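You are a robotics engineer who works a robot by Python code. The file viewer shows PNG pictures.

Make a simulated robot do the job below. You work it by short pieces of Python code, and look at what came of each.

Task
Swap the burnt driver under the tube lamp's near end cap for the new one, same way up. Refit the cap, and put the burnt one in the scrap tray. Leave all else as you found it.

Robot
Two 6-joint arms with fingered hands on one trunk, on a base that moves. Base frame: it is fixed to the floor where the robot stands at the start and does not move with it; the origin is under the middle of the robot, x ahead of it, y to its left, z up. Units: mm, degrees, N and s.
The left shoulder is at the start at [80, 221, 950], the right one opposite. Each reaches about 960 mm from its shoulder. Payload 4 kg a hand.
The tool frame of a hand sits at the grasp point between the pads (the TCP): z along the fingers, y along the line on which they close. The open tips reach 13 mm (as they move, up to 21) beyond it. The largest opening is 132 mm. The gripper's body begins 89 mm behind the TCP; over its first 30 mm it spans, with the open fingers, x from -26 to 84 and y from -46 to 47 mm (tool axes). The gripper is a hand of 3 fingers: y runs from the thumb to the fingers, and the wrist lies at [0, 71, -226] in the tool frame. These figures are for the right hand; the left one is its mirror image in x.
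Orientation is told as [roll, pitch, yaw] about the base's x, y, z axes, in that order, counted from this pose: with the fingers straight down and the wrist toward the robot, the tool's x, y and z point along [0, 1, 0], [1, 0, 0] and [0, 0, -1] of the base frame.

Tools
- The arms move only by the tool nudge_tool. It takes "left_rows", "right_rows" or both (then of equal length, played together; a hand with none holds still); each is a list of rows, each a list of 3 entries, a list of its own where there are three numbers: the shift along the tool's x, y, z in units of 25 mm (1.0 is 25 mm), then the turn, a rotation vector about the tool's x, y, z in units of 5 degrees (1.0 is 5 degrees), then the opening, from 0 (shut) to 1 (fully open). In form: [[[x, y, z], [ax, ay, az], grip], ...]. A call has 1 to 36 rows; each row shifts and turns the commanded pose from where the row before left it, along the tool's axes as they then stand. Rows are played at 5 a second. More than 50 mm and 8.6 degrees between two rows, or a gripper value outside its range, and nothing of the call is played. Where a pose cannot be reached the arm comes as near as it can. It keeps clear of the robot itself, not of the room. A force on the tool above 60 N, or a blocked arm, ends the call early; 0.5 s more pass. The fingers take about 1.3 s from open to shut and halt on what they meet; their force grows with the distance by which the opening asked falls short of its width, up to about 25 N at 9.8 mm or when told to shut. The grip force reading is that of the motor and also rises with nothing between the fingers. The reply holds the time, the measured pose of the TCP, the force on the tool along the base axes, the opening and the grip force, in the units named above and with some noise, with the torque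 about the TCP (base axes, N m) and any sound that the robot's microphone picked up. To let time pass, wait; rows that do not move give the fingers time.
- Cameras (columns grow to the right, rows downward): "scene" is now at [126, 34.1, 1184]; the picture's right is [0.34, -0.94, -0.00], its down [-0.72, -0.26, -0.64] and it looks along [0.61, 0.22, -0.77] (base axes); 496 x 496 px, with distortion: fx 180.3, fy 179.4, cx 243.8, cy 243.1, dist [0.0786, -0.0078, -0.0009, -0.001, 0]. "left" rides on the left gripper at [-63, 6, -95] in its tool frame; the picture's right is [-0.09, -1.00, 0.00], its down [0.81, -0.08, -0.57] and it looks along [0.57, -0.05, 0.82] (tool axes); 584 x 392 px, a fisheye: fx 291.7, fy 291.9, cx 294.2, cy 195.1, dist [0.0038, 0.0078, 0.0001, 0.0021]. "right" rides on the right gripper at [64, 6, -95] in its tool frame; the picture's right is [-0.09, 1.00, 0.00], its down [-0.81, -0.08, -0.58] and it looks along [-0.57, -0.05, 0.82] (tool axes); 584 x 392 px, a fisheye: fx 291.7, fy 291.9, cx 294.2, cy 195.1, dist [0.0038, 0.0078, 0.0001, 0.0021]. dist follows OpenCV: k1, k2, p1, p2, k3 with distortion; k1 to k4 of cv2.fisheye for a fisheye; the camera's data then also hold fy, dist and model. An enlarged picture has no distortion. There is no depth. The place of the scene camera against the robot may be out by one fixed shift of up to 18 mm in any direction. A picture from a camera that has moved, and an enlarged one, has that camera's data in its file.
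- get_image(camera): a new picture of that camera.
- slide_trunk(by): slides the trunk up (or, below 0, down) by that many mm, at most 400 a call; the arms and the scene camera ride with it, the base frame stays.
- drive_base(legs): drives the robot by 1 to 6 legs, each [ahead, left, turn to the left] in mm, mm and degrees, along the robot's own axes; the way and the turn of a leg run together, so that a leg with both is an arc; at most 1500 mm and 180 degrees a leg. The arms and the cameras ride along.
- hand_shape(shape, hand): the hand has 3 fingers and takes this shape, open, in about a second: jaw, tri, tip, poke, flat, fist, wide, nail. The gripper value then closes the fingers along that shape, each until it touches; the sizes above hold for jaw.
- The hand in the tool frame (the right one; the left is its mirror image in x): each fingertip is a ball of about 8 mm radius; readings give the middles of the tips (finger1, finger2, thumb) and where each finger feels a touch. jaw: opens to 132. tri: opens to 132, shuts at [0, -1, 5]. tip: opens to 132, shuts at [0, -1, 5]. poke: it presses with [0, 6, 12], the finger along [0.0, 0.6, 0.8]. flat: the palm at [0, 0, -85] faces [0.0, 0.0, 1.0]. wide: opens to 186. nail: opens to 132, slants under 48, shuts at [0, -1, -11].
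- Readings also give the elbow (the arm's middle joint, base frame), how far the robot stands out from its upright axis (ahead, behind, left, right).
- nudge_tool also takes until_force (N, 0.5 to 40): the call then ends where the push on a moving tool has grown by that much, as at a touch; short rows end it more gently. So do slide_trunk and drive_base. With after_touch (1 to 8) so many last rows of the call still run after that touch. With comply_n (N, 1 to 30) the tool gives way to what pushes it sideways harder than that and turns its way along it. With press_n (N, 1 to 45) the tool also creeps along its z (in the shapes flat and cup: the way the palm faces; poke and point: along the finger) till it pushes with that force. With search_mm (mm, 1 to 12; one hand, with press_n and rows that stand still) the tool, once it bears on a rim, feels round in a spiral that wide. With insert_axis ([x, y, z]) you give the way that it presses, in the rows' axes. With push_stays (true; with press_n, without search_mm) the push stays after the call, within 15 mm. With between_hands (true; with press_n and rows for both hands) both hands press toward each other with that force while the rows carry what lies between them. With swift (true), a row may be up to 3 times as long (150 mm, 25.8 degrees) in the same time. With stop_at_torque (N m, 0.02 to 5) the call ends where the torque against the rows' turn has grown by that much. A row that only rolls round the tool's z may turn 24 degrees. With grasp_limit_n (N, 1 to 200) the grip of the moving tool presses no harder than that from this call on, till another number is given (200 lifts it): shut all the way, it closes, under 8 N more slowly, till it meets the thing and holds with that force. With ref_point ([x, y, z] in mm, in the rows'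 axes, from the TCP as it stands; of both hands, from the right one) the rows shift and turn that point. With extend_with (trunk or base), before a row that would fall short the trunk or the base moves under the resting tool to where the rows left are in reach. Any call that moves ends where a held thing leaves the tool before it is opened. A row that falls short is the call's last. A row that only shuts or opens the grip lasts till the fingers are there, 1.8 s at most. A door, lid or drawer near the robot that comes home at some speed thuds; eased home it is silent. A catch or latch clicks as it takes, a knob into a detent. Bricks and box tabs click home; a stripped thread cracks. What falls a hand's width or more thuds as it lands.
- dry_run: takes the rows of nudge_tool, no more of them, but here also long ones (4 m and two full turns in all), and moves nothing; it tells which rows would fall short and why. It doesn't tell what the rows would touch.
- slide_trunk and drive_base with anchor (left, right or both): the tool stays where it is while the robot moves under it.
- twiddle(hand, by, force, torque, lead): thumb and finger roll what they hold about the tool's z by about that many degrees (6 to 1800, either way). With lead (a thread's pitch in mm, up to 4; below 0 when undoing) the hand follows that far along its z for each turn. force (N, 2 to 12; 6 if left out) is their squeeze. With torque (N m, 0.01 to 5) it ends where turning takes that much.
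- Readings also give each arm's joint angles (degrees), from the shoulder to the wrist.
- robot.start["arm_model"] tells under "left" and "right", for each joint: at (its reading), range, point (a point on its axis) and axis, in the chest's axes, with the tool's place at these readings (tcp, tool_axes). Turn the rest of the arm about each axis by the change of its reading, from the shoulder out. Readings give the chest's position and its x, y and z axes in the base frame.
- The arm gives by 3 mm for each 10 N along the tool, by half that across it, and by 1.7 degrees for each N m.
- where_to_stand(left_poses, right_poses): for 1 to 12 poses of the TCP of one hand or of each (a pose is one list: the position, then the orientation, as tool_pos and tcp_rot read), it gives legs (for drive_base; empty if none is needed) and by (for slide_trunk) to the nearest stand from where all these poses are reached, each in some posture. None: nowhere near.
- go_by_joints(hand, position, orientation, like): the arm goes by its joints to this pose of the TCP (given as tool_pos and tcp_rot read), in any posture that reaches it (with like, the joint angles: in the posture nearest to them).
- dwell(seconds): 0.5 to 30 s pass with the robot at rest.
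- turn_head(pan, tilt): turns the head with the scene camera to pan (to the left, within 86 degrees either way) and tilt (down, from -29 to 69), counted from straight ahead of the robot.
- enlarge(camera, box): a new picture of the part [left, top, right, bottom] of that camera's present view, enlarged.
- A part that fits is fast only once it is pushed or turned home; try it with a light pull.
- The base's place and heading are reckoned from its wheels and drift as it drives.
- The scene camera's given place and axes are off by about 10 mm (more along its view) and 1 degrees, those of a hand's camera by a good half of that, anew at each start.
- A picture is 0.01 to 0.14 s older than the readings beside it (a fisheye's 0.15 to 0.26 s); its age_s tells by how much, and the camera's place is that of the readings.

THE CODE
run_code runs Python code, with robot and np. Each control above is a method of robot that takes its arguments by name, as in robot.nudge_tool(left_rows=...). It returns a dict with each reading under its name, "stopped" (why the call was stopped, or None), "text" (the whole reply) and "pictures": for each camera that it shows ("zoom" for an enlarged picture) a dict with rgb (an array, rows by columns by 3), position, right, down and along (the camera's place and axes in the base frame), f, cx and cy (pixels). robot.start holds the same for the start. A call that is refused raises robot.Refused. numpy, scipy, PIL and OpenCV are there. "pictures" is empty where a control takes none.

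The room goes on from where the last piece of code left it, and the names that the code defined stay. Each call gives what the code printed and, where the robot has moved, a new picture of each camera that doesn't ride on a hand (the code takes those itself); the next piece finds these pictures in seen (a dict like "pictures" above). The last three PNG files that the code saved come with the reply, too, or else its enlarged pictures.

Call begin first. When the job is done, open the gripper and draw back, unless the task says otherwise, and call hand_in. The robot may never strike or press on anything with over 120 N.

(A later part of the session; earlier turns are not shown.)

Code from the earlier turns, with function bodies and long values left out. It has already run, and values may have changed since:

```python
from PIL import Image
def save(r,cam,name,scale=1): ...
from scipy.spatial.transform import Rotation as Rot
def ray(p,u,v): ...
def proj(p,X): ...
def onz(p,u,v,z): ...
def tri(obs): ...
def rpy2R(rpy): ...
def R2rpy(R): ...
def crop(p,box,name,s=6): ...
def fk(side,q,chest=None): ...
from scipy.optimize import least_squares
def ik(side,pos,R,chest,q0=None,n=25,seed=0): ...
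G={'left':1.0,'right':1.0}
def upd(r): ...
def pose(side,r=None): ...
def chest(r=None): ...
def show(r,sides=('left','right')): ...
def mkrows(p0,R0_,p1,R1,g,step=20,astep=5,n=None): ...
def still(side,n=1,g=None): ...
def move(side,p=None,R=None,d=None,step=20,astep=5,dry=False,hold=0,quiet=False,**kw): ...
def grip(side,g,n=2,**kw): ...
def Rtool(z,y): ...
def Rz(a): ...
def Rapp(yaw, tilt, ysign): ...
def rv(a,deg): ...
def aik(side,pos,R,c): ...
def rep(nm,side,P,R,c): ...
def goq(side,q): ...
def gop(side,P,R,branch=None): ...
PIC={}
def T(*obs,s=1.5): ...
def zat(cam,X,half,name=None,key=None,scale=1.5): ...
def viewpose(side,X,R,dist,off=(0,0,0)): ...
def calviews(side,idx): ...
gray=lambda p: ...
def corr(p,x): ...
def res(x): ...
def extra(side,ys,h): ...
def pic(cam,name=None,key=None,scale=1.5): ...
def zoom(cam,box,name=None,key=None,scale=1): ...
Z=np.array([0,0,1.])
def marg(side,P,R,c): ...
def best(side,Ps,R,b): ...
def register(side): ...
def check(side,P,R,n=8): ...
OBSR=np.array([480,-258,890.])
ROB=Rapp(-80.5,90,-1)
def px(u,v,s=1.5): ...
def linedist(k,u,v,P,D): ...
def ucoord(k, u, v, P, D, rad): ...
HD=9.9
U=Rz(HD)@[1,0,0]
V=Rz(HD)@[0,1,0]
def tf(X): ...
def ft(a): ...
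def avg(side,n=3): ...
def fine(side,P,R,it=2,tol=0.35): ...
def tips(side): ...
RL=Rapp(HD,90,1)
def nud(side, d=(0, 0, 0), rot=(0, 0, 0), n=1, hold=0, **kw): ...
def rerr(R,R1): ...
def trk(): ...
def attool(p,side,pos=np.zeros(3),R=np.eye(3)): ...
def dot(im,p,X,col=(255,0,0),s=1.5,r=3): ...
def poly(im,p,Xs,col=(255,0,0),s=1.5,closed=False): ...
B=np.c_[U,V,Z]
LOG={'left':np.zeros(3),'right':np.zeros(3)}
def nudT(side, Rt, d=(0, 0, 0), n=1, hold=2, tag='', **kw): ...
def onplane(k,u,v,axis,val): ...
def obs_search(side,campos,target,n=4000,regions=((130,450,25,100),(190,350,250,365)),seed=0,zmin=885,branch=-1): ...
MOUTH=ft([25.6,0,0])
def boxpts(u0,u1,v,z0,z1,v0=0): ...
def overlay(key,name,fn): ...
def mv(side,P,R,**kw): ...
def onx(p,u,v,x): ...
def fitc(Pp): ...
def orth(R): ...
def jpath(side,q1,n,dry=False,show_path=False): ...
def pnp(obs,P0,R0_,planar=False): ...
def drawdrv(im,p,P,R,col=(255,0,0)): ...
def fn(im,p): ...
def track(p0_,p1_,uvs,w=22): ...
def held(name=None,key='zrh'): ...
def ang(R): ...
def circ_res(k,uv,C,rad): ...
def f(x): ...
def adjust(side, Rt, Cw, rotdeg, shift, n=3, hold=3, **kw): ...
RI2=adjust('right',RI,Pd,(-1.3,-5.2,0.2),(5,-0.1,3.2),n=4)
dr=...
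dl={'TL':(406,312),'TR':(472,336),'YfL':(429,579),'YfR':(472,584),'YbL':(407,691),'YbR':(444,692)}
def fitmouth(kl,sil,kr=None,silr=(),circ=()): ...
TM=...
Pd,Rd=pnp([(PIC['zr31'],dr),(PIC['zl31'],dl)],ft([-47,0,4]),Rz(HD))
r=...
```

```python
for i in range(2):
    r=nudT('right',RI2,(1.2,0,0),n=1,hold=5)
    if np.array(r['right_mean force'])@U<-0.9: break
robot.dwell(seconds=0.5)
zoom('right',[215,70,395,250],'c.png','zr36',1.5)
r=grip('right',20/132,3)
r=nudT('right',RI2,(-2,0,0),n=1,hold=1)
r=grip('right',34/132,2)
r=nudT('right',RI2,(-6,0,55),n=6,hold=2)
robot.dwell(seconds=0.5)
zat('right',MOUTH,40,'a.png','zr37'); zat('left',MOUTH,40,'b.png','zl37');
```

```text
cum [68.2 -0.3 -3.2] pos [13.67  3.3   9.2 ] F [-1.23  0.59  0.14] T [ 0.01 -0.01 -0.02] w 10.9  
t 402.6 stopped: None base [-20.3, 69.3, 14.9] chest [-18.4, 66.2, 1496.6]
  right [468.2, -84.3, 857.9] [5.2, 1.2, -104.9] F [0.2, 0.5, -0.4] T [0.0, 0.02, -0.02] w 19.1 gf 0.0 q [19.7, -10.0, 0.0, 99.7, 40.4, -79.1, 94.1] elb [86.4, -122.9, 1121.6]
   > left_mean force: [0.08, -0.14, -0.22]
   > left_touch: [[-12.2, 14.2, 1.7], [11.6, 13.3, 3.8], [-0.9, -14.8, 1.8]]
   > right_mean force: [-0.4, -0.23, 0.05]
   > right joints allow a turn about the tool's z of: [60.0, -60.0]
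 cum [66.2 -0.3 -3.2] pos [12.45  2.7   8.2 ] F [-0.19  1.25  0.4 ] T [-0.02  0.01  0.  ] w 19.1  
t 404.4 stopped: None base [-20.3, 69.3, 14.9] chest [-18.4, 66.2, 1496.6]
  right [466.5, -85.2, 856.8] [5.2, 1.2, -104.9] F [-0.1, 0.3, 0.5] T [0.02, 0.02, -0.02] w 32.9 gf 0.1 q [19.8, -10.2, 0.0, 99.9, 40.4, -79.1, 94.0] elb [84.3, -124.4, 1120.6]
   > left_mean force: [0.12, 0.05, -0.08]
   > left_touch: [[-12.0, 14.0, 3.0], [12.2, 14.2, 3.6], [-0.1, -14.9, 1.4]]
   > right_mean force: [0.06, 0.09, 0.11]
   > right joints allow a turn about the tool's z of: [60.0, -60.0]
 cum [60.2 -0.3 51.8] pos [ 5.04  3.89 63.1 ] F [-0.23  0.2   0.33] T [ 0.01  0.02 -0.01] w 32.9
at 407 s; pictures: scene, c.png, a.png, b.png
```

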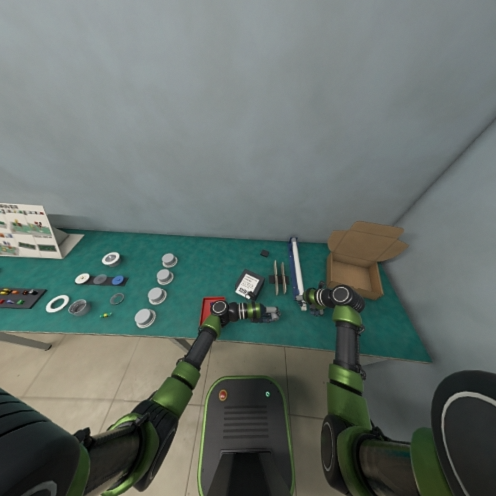

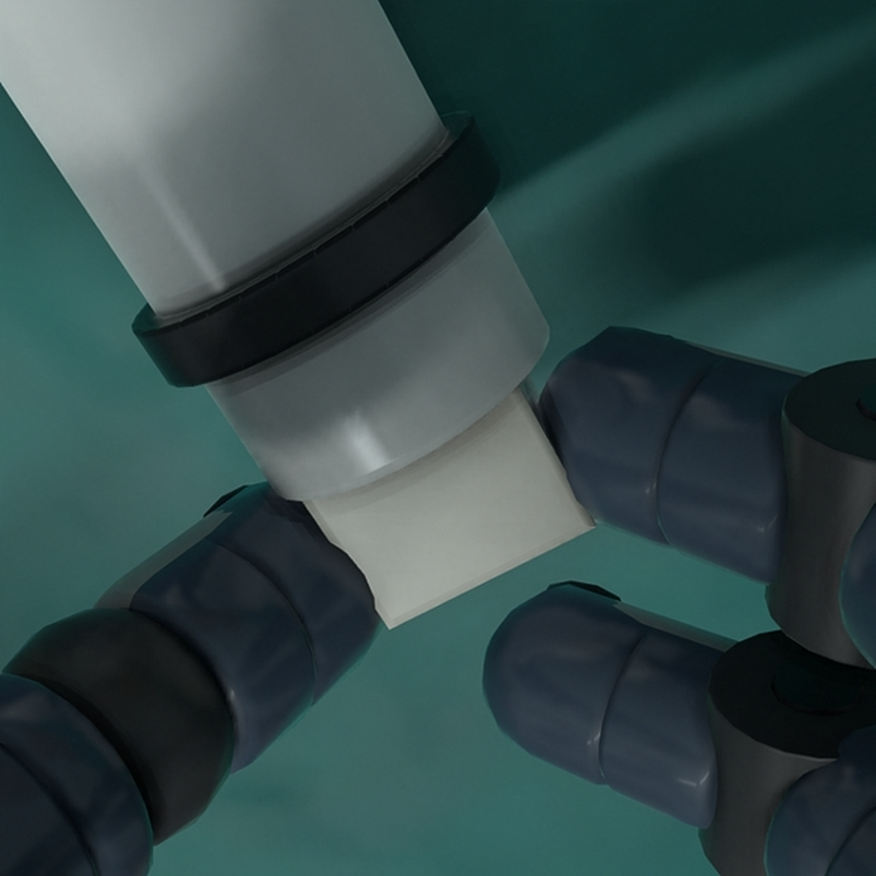

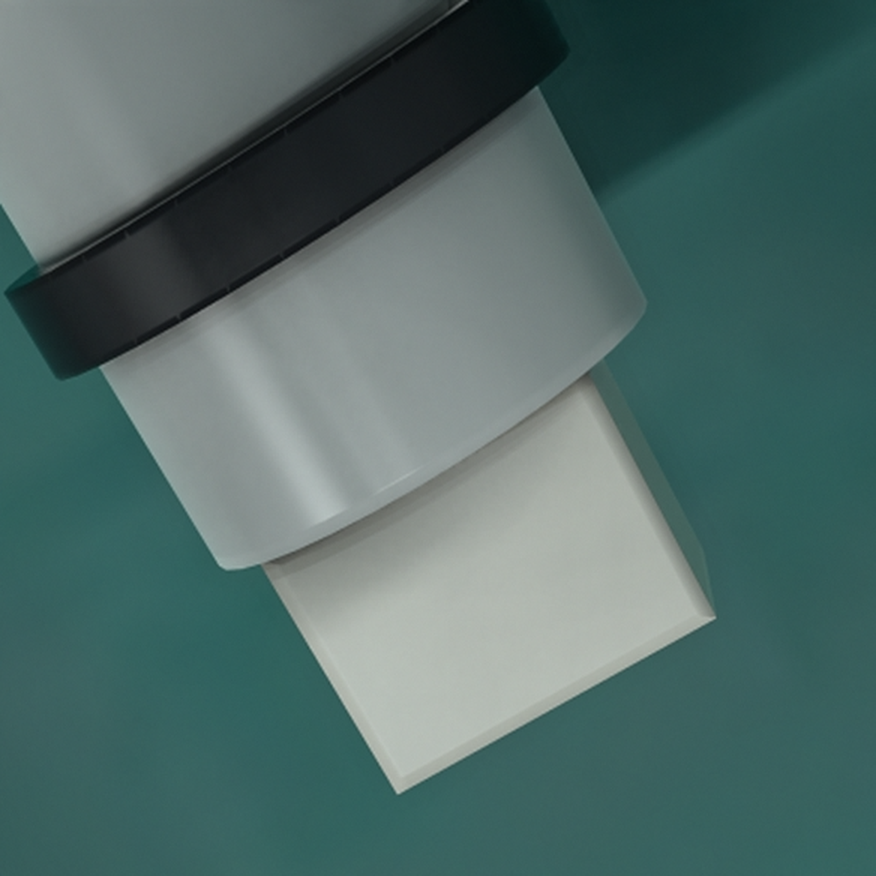

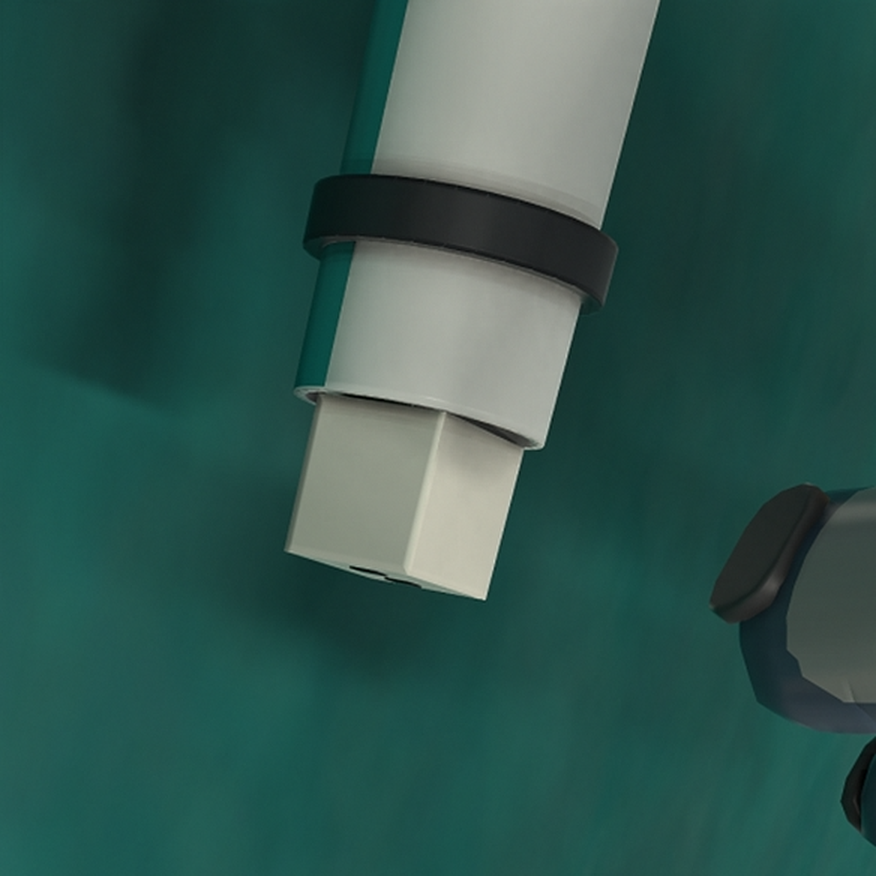

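```python
G['right']=1.0
mv('right',ft([5,-20,110]),RI2,quiet=True)
mv('right',OBSR+Z*70-U*10,ROB,quiet=True,step=20,astep=6)
mv('right',OBSR-U*10,ROB,quiet=True)
RL2=Rot.from_rotvec(B@np.radians([0.3,0.3,-0.1])).as_matrix()@RL
PRE=ft([23.3-46+0.8,0.3-1.3,5.2])
mv('left',PRE+Z*75-U*10,RL2,quiet=True,step=15,astep=4)
mv('left',PRE-U*10,RL2,quiet=True,step=12)
r=mv('left',PRE,RL2,step=5,hold=2)
robot.dwell(seconds=0.5)
zoom('left',[190,20,410,240],'a.png','zl40',1.5); zat('right',ft([5,0,0]),52,'b.png','zr40');
Image.blend(Image.fromarray(PIC['zl12']['rgb']),Image.fromarray(PIC['zl40']['rgb']),0.5).resize((876,876),Image.LANCZOS).save('c.png')
```

```text
t 418.4 stopped: None base [-20.3, 69.3, 14.9] chest [-17.0, 65.4, 1497.3]
  left [432.7, -94.8, 852.8] [0.0, -0.4, 100.1] F [0.8, 0.1, 0.3] T [0.02, 0.0, -0.04] w 26.4 gf 21.9 q [-52.9, 26.5, 0.0, 53.3, 32.2, -52.8, 124.5] elb [159.4, 177.0, 1175.6]
   > left_mean force: [-0.11, 0.34, -0.05]
   > left_touch: [[-11.9, 13.6, 3.0], [11.8, 14.2, 3.7], [0.1, -14.1, 2.3]]
   > right_mean force: [0.09, -0.04, 0.19]
   > left joints allow a turn about the tool's z of: [50.0, -30.0]
at 419 s; pictures: scene, a.png, b.png, c.png
```

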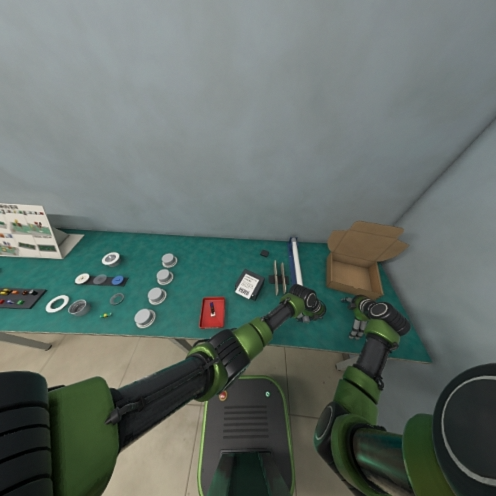

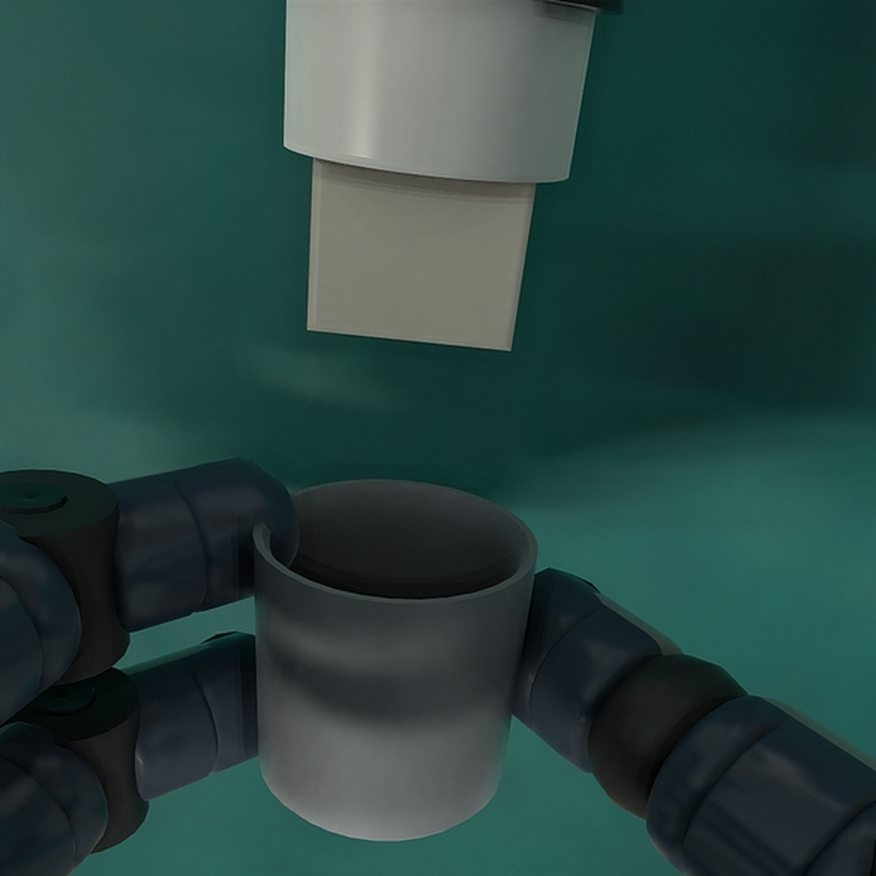

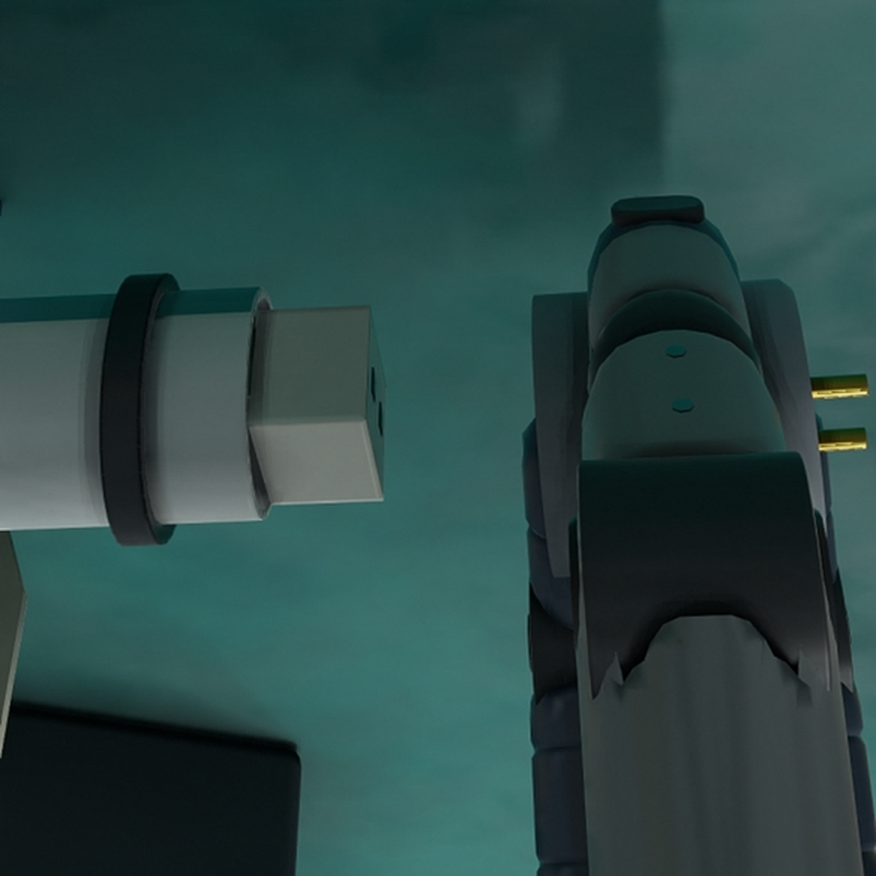

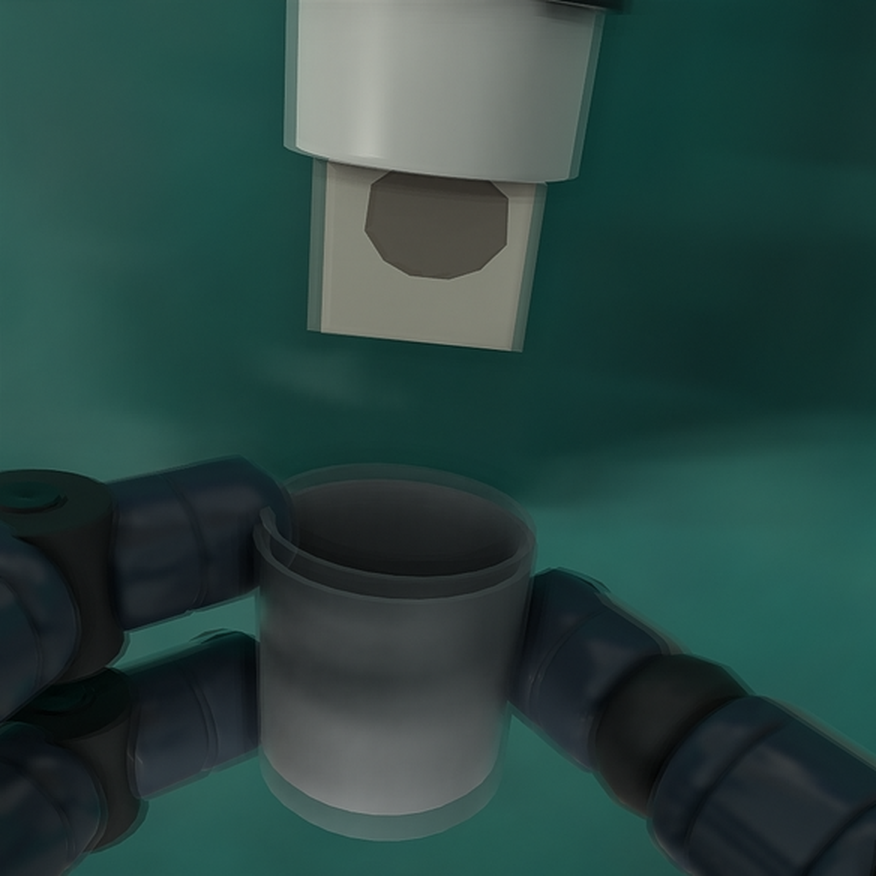

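```python
def cres(k,uv,C,D,rad):
    a=np.cross(D,Z); a/=np.linalg.norm(a); b=np.cross(a,D)
    t=np.linspace(0,2*np.pi,1441); X=C+rad*(np.outer(np.cos(t),a)+np.outer(np.sin(t),b))
    o_,d=ray(PIC[k],*px(*uv)); w=X-o_; return np.linalg.norm(w-np.outer(w@d,d),axis=1).min()
def fitcyl(sil,circ,rad,x0,fixdir=False):
    def f(x):
        C=ft(x[:3]); D=U+V*np.radians(x[3])+Z*np.radians(x[4]); D/=np.linalg.norm(D)
        return [linedist(k,u,v,C,D)-rad for k,u,v in sil]+[cres(k,uv,C+D*off,D,r_) for k,uv,off,r_ in circ]+list(x[3:]*(1 if fixdir else 0.005))
    o_=least_squares(f,x0,diff_step=None,jac='3-point'); print(o_.x,'res',np.abs(o_.fun).round(1).tolist()); return o_.x
tube=fitcyl([('zl40',286,5),('zl40',284,145),('zl40',594,20),('zl40',569,176),('zr40',3,299),('zr40',255,287),('zr40',3,531),('zr40',260,519)],
            [('zl40',(430,177),0,13.1),('zl40',(350,165),0,13.1),('zl40',(520,183),0,13.1),('zr40',(246,400),0,13.1)],13.1,[26,-1,0,0,0],True)
cap=fitcyl([('zl40',254,570),('zl40',260,765),('zl40',535,580),('zl40',503,778),('zr40',535,296),('zr40',585,293),('zr40',778,279),('zr40',552,577)],
           [('zl40',(385,479),0,15.25),('zl40',(470,495),0,15.25),('zl40',(420,603),0,15.25),('zl40',(320,590),0,15.25),('zl40',(500,590),0,15.25),('zl40',(385,841),-29.5,15.25),('zr40',(533,400),0,15.25)],15.25,[-8,-1,3,0,0])
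print('cap - tube',cap-tube)
# the same fit for the pictures taken just after pulling the cap off
tube0=fitcyl([('zl12',299,5),('zl12',296,145),('zl12',604,20),('zl12',578,176),('zr7',3,283),('zr7',338,268),('zr7',3,473),('zr7',342,460)],[('zl12',(440,176),0,13.1),('zr7',(334,370),0,13.1)],13.1,[26,-1,0,0,0],True)
cap0=fitcyl([('zl12',260,540),('zl12',261,745),('zl12',534,560),('zl12',499,760),('zr7',568,263),('zr7',760,253),('zr7',585,492)],[('zl12',(385,463),0,15.25),('zl12',(420,581),0,15.25),('zl12',(385,815),-29.5,15.25)],15.25,[-8,-1,1,0,0])
print('then',cap0-tube0)
```

```text
[25.81 -0.28  0.41  0.24 -0.2 ] res [0.1, 0.2, 0.2, 0.2, 0.1, 0.0, 0.0, 0.2, 0.7, 0.1, 0.1, 0.8, 0.2, 0.2]
[-6.97 -0.67  5.87  1.4  -0.08] res [0.1, 0.3, 0.0, 0.0, 0.3, 0.3, 0.0, 0.0, 0.3, 0.1, 0.3, 0.1, 0.3, 0.2, 0.9, 0.0, 0.0]
cap - tube [-32.78  -0.39   5.46   1.16   0.12]
[26.48  0.31 -0.32 -0.1  -0.04] res [0.0, 0.0, 0.0, 0.1, 0.0, 0.1, 0.0, 0.0, 0.5, 0.5, 0.1, 0.0]
[-7.51  0.74  3.09  0.3  -0.07] res [0.2, 0.1, 0.0, 0.1, 0.0, 0.1, 0.1, 0.3, 0.2, 0.6, 0.0, 0.0]
then [-33.99   0.43   3.41   0.4   -0.02]
at 419 s; pictures: none, as the robot has not moved
```

```python
r=grip('left',0.0,6,grasp_limit_n=14)
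RL3=adjust('left',RL2,ft(cap[:3]),(0,0,-1.2),(12,0.4,-5.4),n=4)
robot.dwell(seconds=1)
zoom('left',[200,50,390,240],'a.png','zl41',1.5); zat('right',ft([8,0,0]),48,'b.png','zr41');
```

```text
t 420.2 stopped: None base [-20.3, 69.3, 14.9] chest [-17.1, 65.4, 1497.3]
  left [432.7, -94.7, 852.8] [0.0, -0.4, 100.1] F [0.3, 1.0, 0.2] T [0.0, 0.04, 0.0] w 25.3 gf 14.2 q [-52.9, 26.5, 0.0, 53.3, 32.2, -52.8, 124.5] elb [159.4, 177.0, 1175.6]
   > left_mean force: [0.01, -0.08, -0.21]
   > left_touch: [[-12.7, 13.8, 3.2], [12.2, 13.0, 3.6], [-0.3, -14.4, 2.5]]
   > right_mean force: [-0.22, 0.31, -0.03]
   > left joints allow a turn about the tool's z of: [50.0, -30.0]
pos [-9.99 -0.8  -0.4 ] rot err [ 0.3  -0.21  0.2 ] None
at 423 s; pictures: scene, a.png, b.png
```

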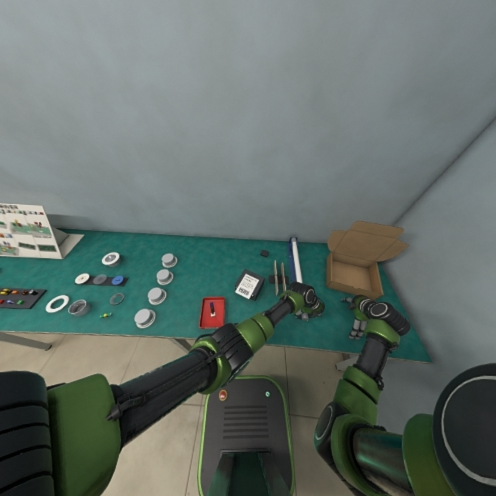

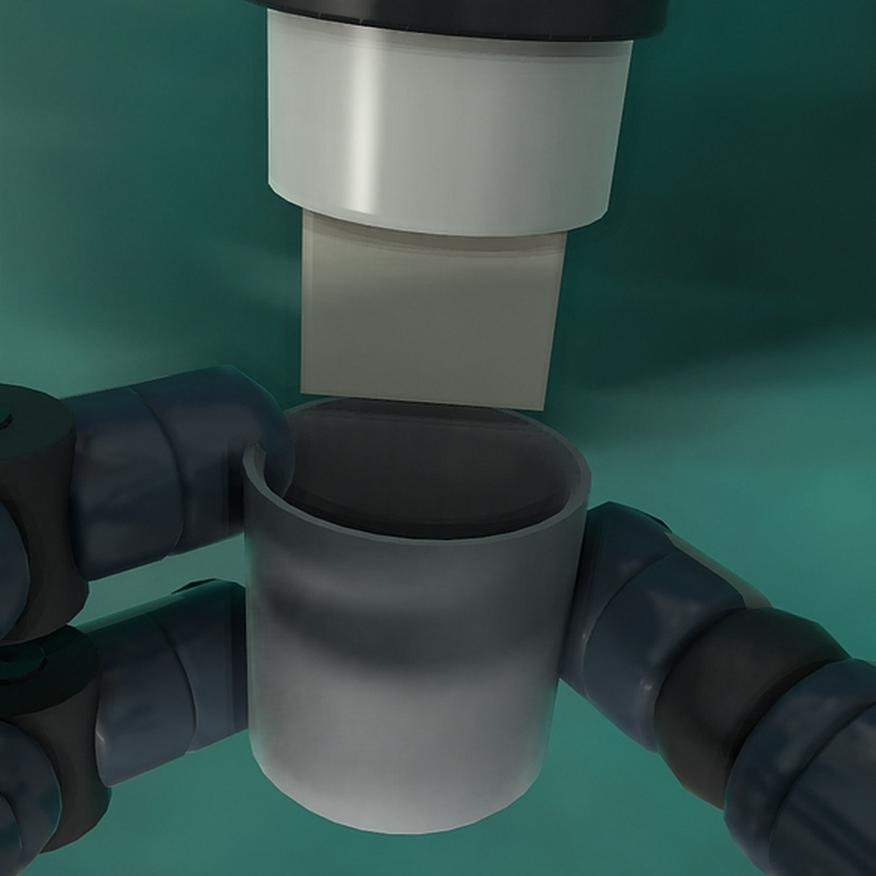

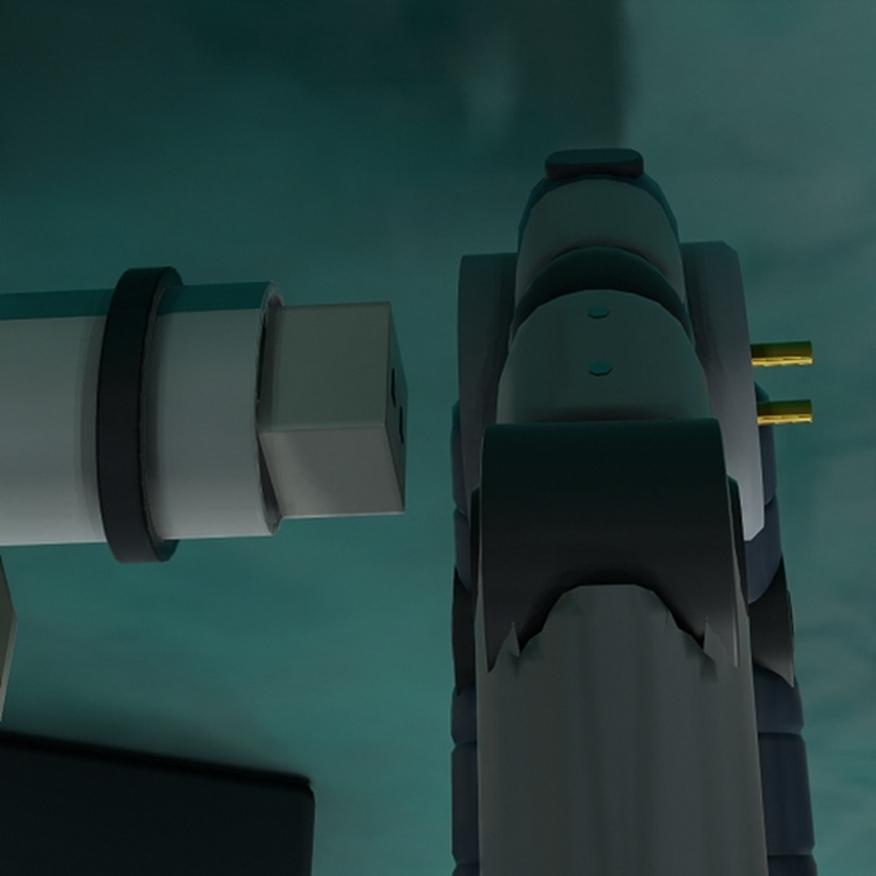

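```python
tube=fitcyl([('zl41',267,12),('zl41',268,180),('zl41',633,45),('zl41',608,210),('zr41',3,294),('zr41',268,282),('zr41',3,545),('zr41',268,535)],
            [('zl41',(450,235),0,13.1),('zl41',(350,223),0,13.1),('zl41',(560,231),0,13.1)],13.1,[26,-1,0,0,0],True)
cap=fitcyl([('zl41',244,480),('zl41',249,745),('zl41',589,500),('zl41',547,765),('zr41',464,255),('zr41',515,253),('zr41',722,241),('zr41',748,541)],
           [('zl41',(540,420),0,15.25),('zl41',(430,545),0,15.25),('zl41',(310,524),0,15.25),('zl41',(530,535),0,15.25),('zl41',(400,835),-29.5,15.25)],15.25,[5,-1,0,0,0])
e=cap-tube; print('cap - tube',e)
```

```text
[27.43  0.41  0.01  0.02 -0.01] res [0.0, 0.0, 0.0, 0.0, 0.1, 0.1, 0.1, 0.1, 0.0, 0.1, 0.1, 0.0, 0.0]
[4.73 0.35 0.52 0.45 0.17] res [0.0, 0.2, 0.0, 0.0, 0.1, 0.0, 0.1, 0.1, 0.3, 0.1, 0.0, 0.0, 0.6, 0.0, 0.0]
cap - tube [-22.7   -0.06   0.51   0.44   0.18]
at 423 s; pictures: none, as the robot has not moved
```

```python
LOG['left'][:]=0
r=nudT('left',RL3,(14,0,-0.4),n=7,hold=3,until_force=3)
if not r['stopped']:
    for i in range(7):
        r=nudT('left',RL3,(2,0,0),n=1,hold=4)
        if np.linalg.norm(r['left_mean force'])>5: break
robot.dwell(seconds=0.5)
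zoom('left',[200,50,390,240],'a.png','zl42',1.5); zat('right',ft([20,0,0]),48,'b.png','zr42');
```

```text
cum [14.   0.  -0.4] pos [ 4.52 -0.28 -0.5 ] F [0.19 0.11 0.16] T [ 0.03 -0.02 -0.02] w 25.3  
 cum [16.   0.  -0.4] pos [ 5.05 -1.29 -0.4 ] F [0.08 0.07 0.  ] T [-0.03  0.02  0.  ] w 25.3  
 cum [18.   0.  -0.4] pos [ 7.9  -1.28  0.1 ] F [ 0.06  0.05 -0.01] T [ 0.02 -0.01  0.  ] w 25.3  
 cum [20.   0.  -0.4] pos [ 9.71 -1.39 -0.5 ] F [-0.23  0.39 -0.46] T [ 0.01 -0.02  0.03] w 25.3  
 cum [22.   0.  -0.4] pos [11.92 -1.47  0.8 ] F [-0.13 -0.1   0.11] T [-0.01 -0.03 -0.01] w 25.3  
 cum [24.   0.  -0.4] pos [13.61  0.06 -0.1 ] F [-2.64 -0.37  0.32] T [-0.    0.03  0.04] w 25.3  
 cum [26.   0.  -0.4] pos [12.77 -0.71 -0.6 ] F [-5.93  0.35  0.39] T [ 0.02 -0.    0.12] w 25.3
at 432 s; pictures: scene, a.png, b.png
```

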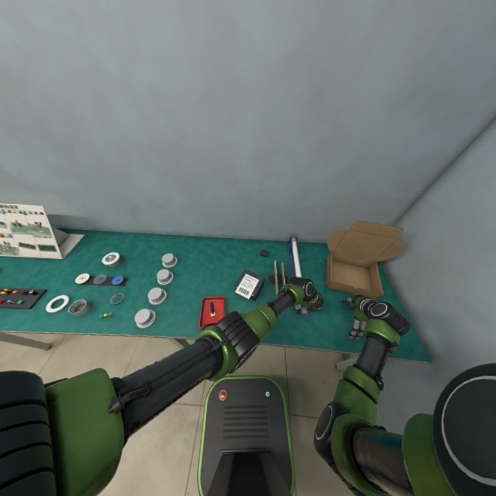

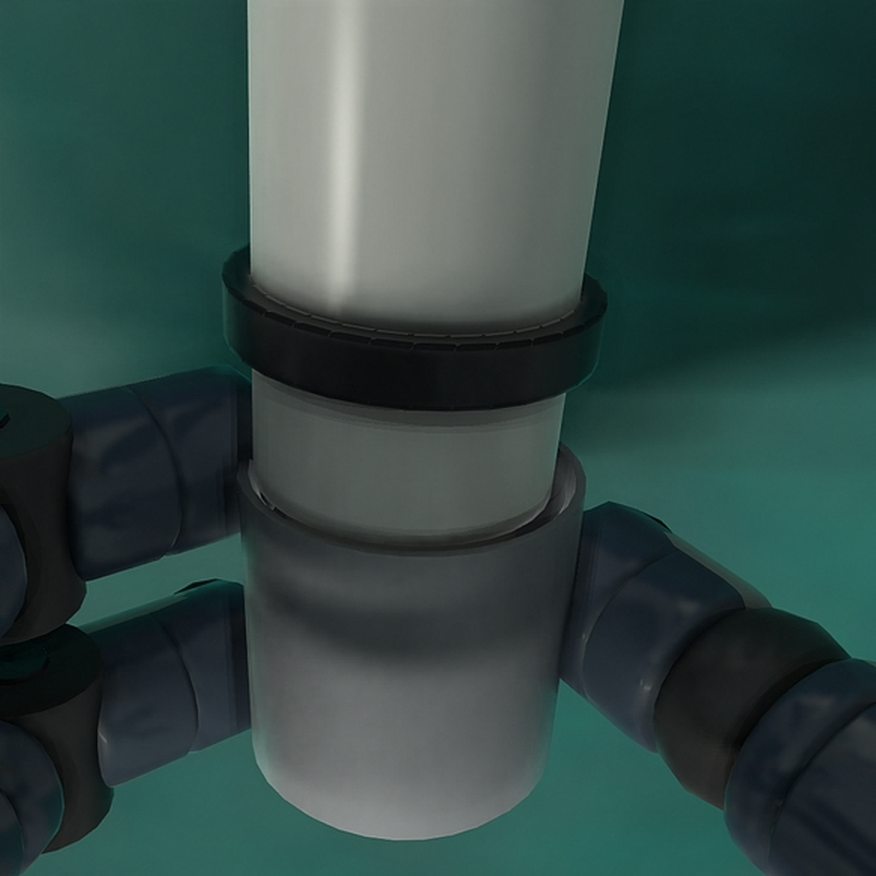

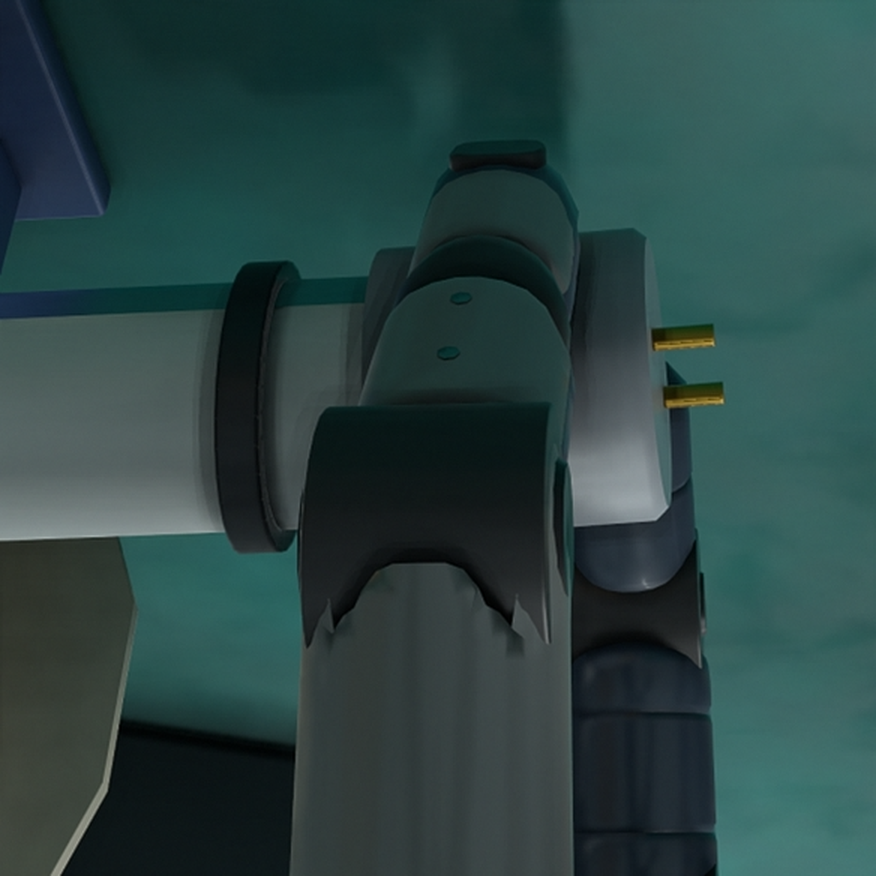

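```python
r=nudT('left',RL3,(-5,0,0),n=2,hold=3)
robot.dwell(seconds=0.5)
zoom('left',[200,50,390,240],'c.png','zl43',1.5)
r=nudT('left',RL3,(0,1.0,0),n=1,hold=3)
robot.dwell(seconds=0.5)
zoom('left',[200,50,390,240],'a.png','zl44',1.5); zat('right',ft([20,0,0]),48,'b.png','zr44');
```

```text
cum [21.   0.  -0.4] pos [11.59 -2.23 -0.8 ] F [0.07 0.08 0.01] T [-0.01  0.01  0.02] w 25.3  
 cum [21.   1.  -0.4] pos [10.37 -1.1  -0.8 ] F [ 0.38  0.01 -0.04] T [ 0.02 -0.    0.  ] w 25.3
at 435 s; pictures: scene, c.png, a.png, b.png
```

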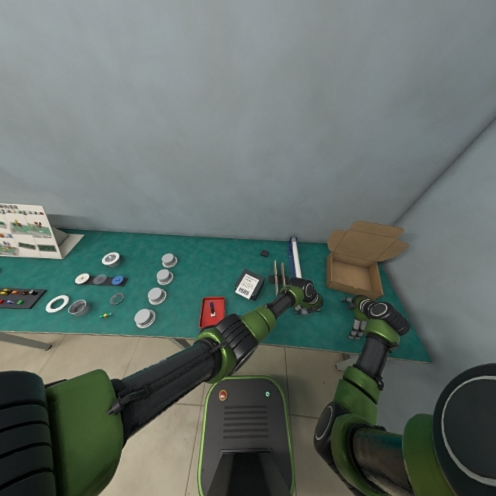

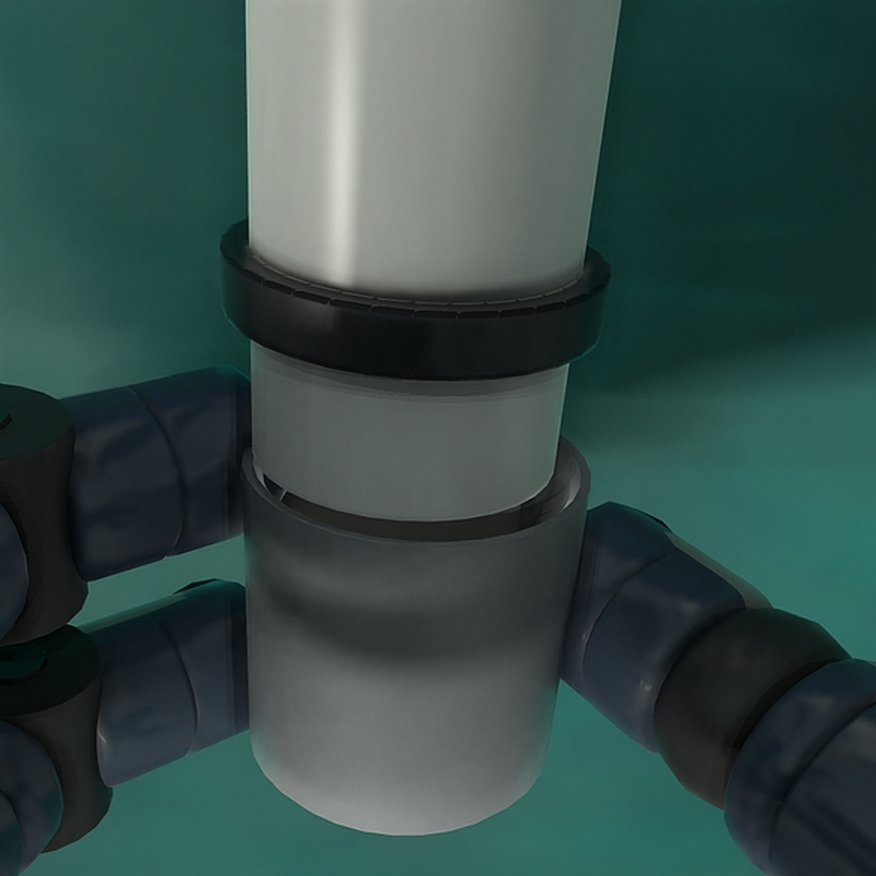

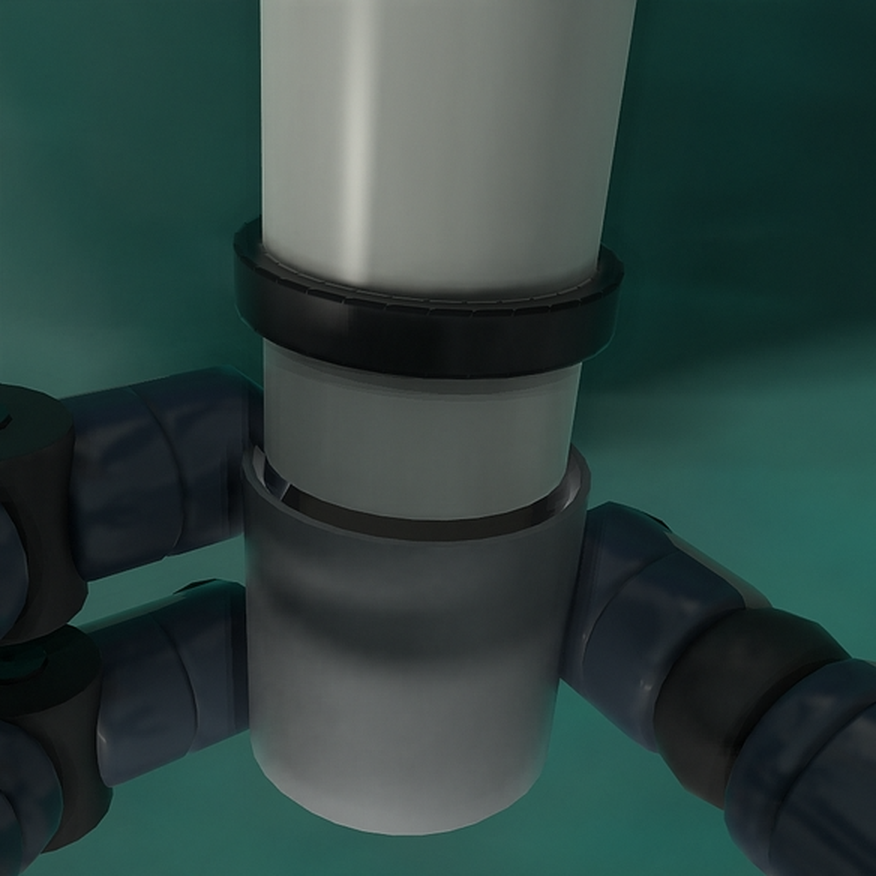

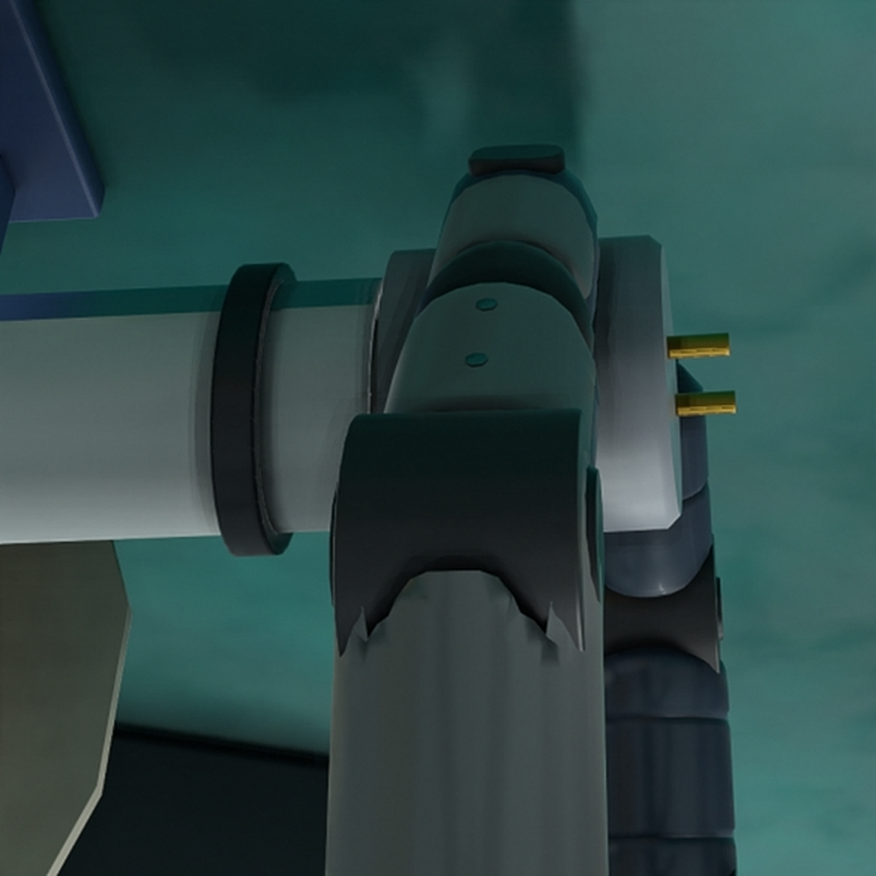

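```python
r=nudT('left',RL3,(0.6,0,0.9),n=1,hold=3)
for i in range(4):
    r=nudT('left',RL3,(1.5,0,0),n=1,hold=4)
    if np.linalg.norm(r['left_mean force'])>4: break
robot.dwell(seconds=0.5)
zoom('left',[200,50,390,240],'a.png','zl45',1.5); zat('right',ft([20,0,0]),48,'b.png','zr45');
```

```text
cum [21.6  1.   0.5] pos [12.91  0.08 -1.  ] F [ 0.32 -0.17 -0.1 ] T [-0.02 -0.02 -0.03] w 25.3  
 cum [23.1  1.   0.5] pos [13.18 -0.07  0.5 ] F [-0.03 -0.13 -0.21] T [-0.01 -0.01  0.01] w 25.3  
 cum [24.6  1.   0.5] pos [15.17 -0.31 -0.8 ] F [-0.08  0.02  0.34] T [ 0.01  0.02 -0.02] w 25.3  
 cum [26.1  1.   0.5] pos [17.04 -0.64 -1.4 ] F [ 0.1   0.29 -0.15] T [-0.04 -0.    0.03] w 25.3  
 cum [27.6  1.   0.5] pos [17.4   0.21 -0.1 ] F [-0.    0.04 -0.06] T [-0.   -0.02  0.01] w 25.3
at 441 s; pictures: scene, a.png, b.png
```

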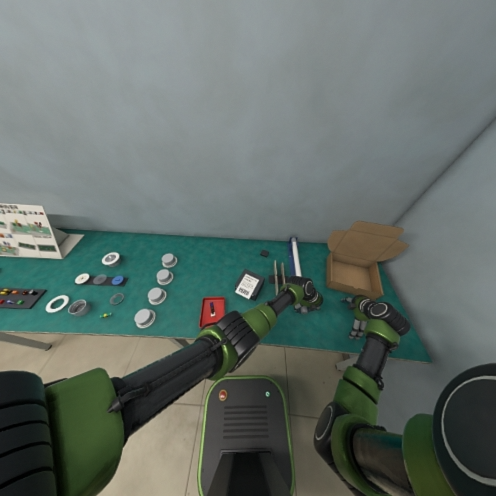

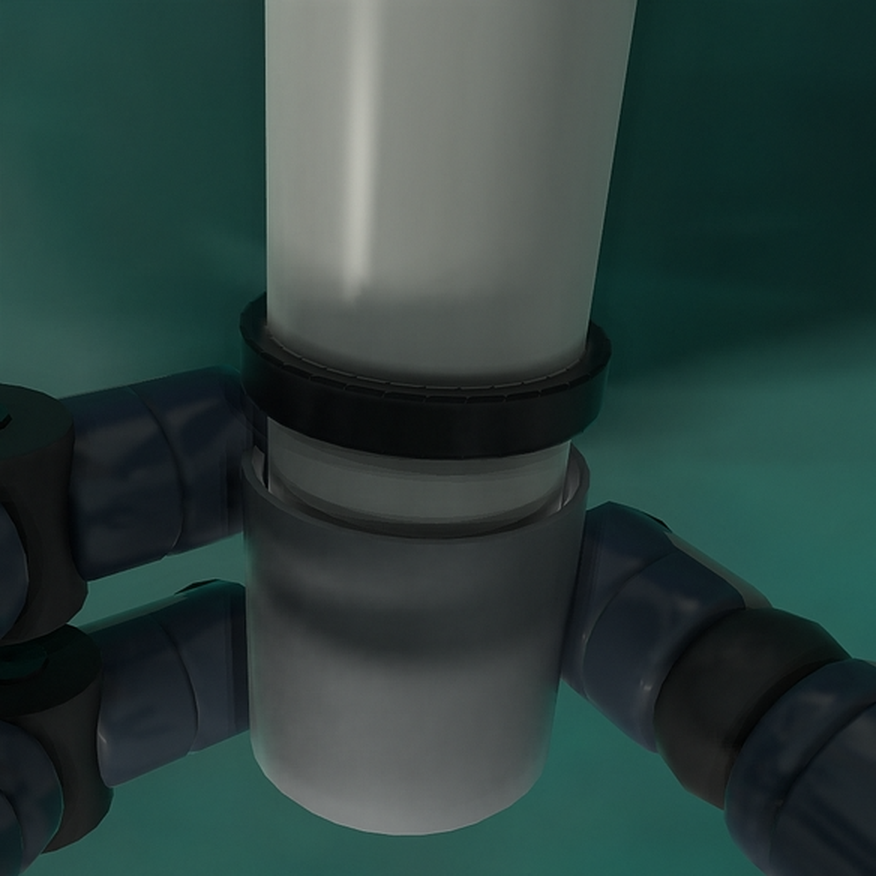

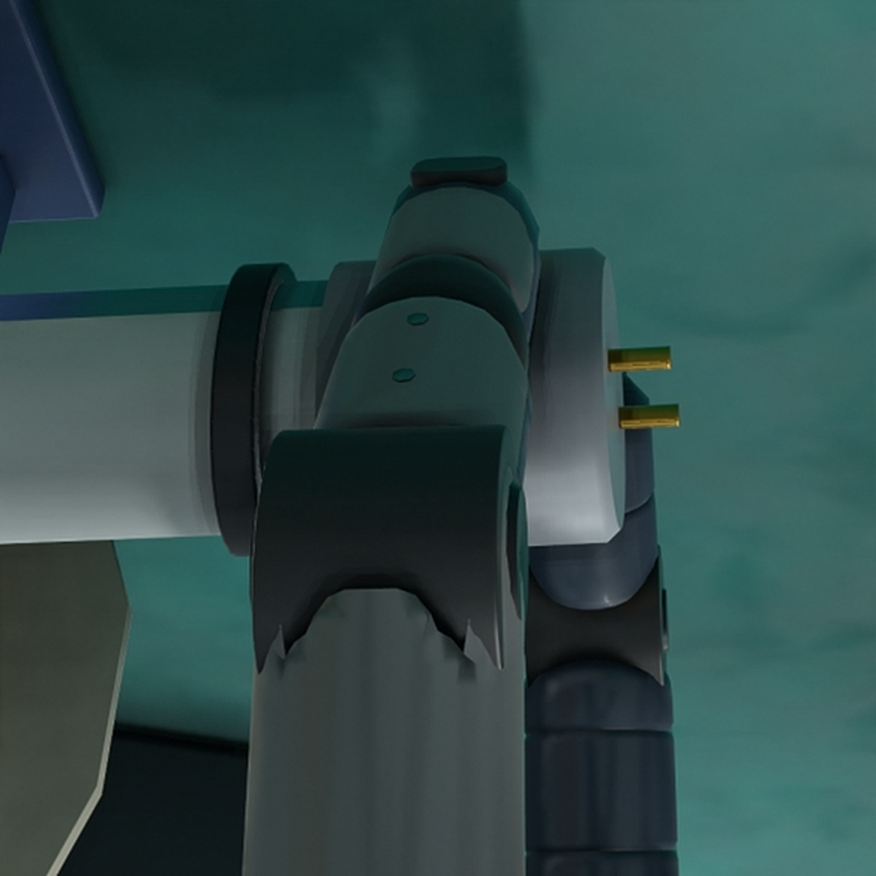

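```python
for i in range(12):
    r=nudT('left',RL3,(1.5,0,0),n=1,hold=4)
    if np.array(r['left_mean force'])@U<-13 or 'heard' in r['text']: break
robot.dwell(seconds=0.5)
zoom('left',[200,50,390,240],'a.png','zl46',1.5); zat('right',ft([20,0,0]),48,'b.png','zr46');
```

```text
cum [29.1  1.   0.5] pos [20.42 -1.64  0.2 ] F [ 0.3   0.19 -0.22] T [ 0.02  0.01 -0.03] w 25.3  
 cum [30.6  1.   0.5] pos [21.29  0.45 -0.9 ] F [-0.27 -0.25 -0.31] T [0.03 0.04 0.01] w 25.3  
 cum [32.1  1.   0.5] pos [21.54  0.1  -0.9 ] F [-0.24 -0.11 -0.2 ] T [ 0.02 -0.    0.  ] w 25.3  
 cum [33.6  1.   0.5] pos [23.15  0.02 -0.3 ] F [-0.2   0.66 -0.04] T [ 0.03 -0.02  0.03] w 25.3  
 cum [35.1  1.   0.5] pos [25.05 -0.72  0.5 ] F [-1.3   0.98  0.08] T [0.04 0.03 0.  ] w 25.3  
 cum [36.6  1.   0.5] pos [25.26 -0.65  0.5 ] F [-2.81  0.48  0.22] T [0.01 0.01 0.  ] w 25.2  
 cum [38.1  1.   0.5] pos [25.56 -0.7   0.5 ] F [-6.29  0.99  0.54] T [ 0.01  0.01 -0.02] w 25.2  
 cum [39.6  1.   0.5] pos [26.92 -1.04 -0.3 ] F [-8.93  1.05  0.7 ] T [-0.01 -0.01 -0.03] w 25.2  
 cum [41.1  1.   0.5] pos [27.23 -1.   -0.4 ] F [-11.34   1.22   0.98] T [-0.01  0.01  0.  ] w 25.2  ['heard: snap']
at 451 s; pictures: scene, a.png, b.png
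```

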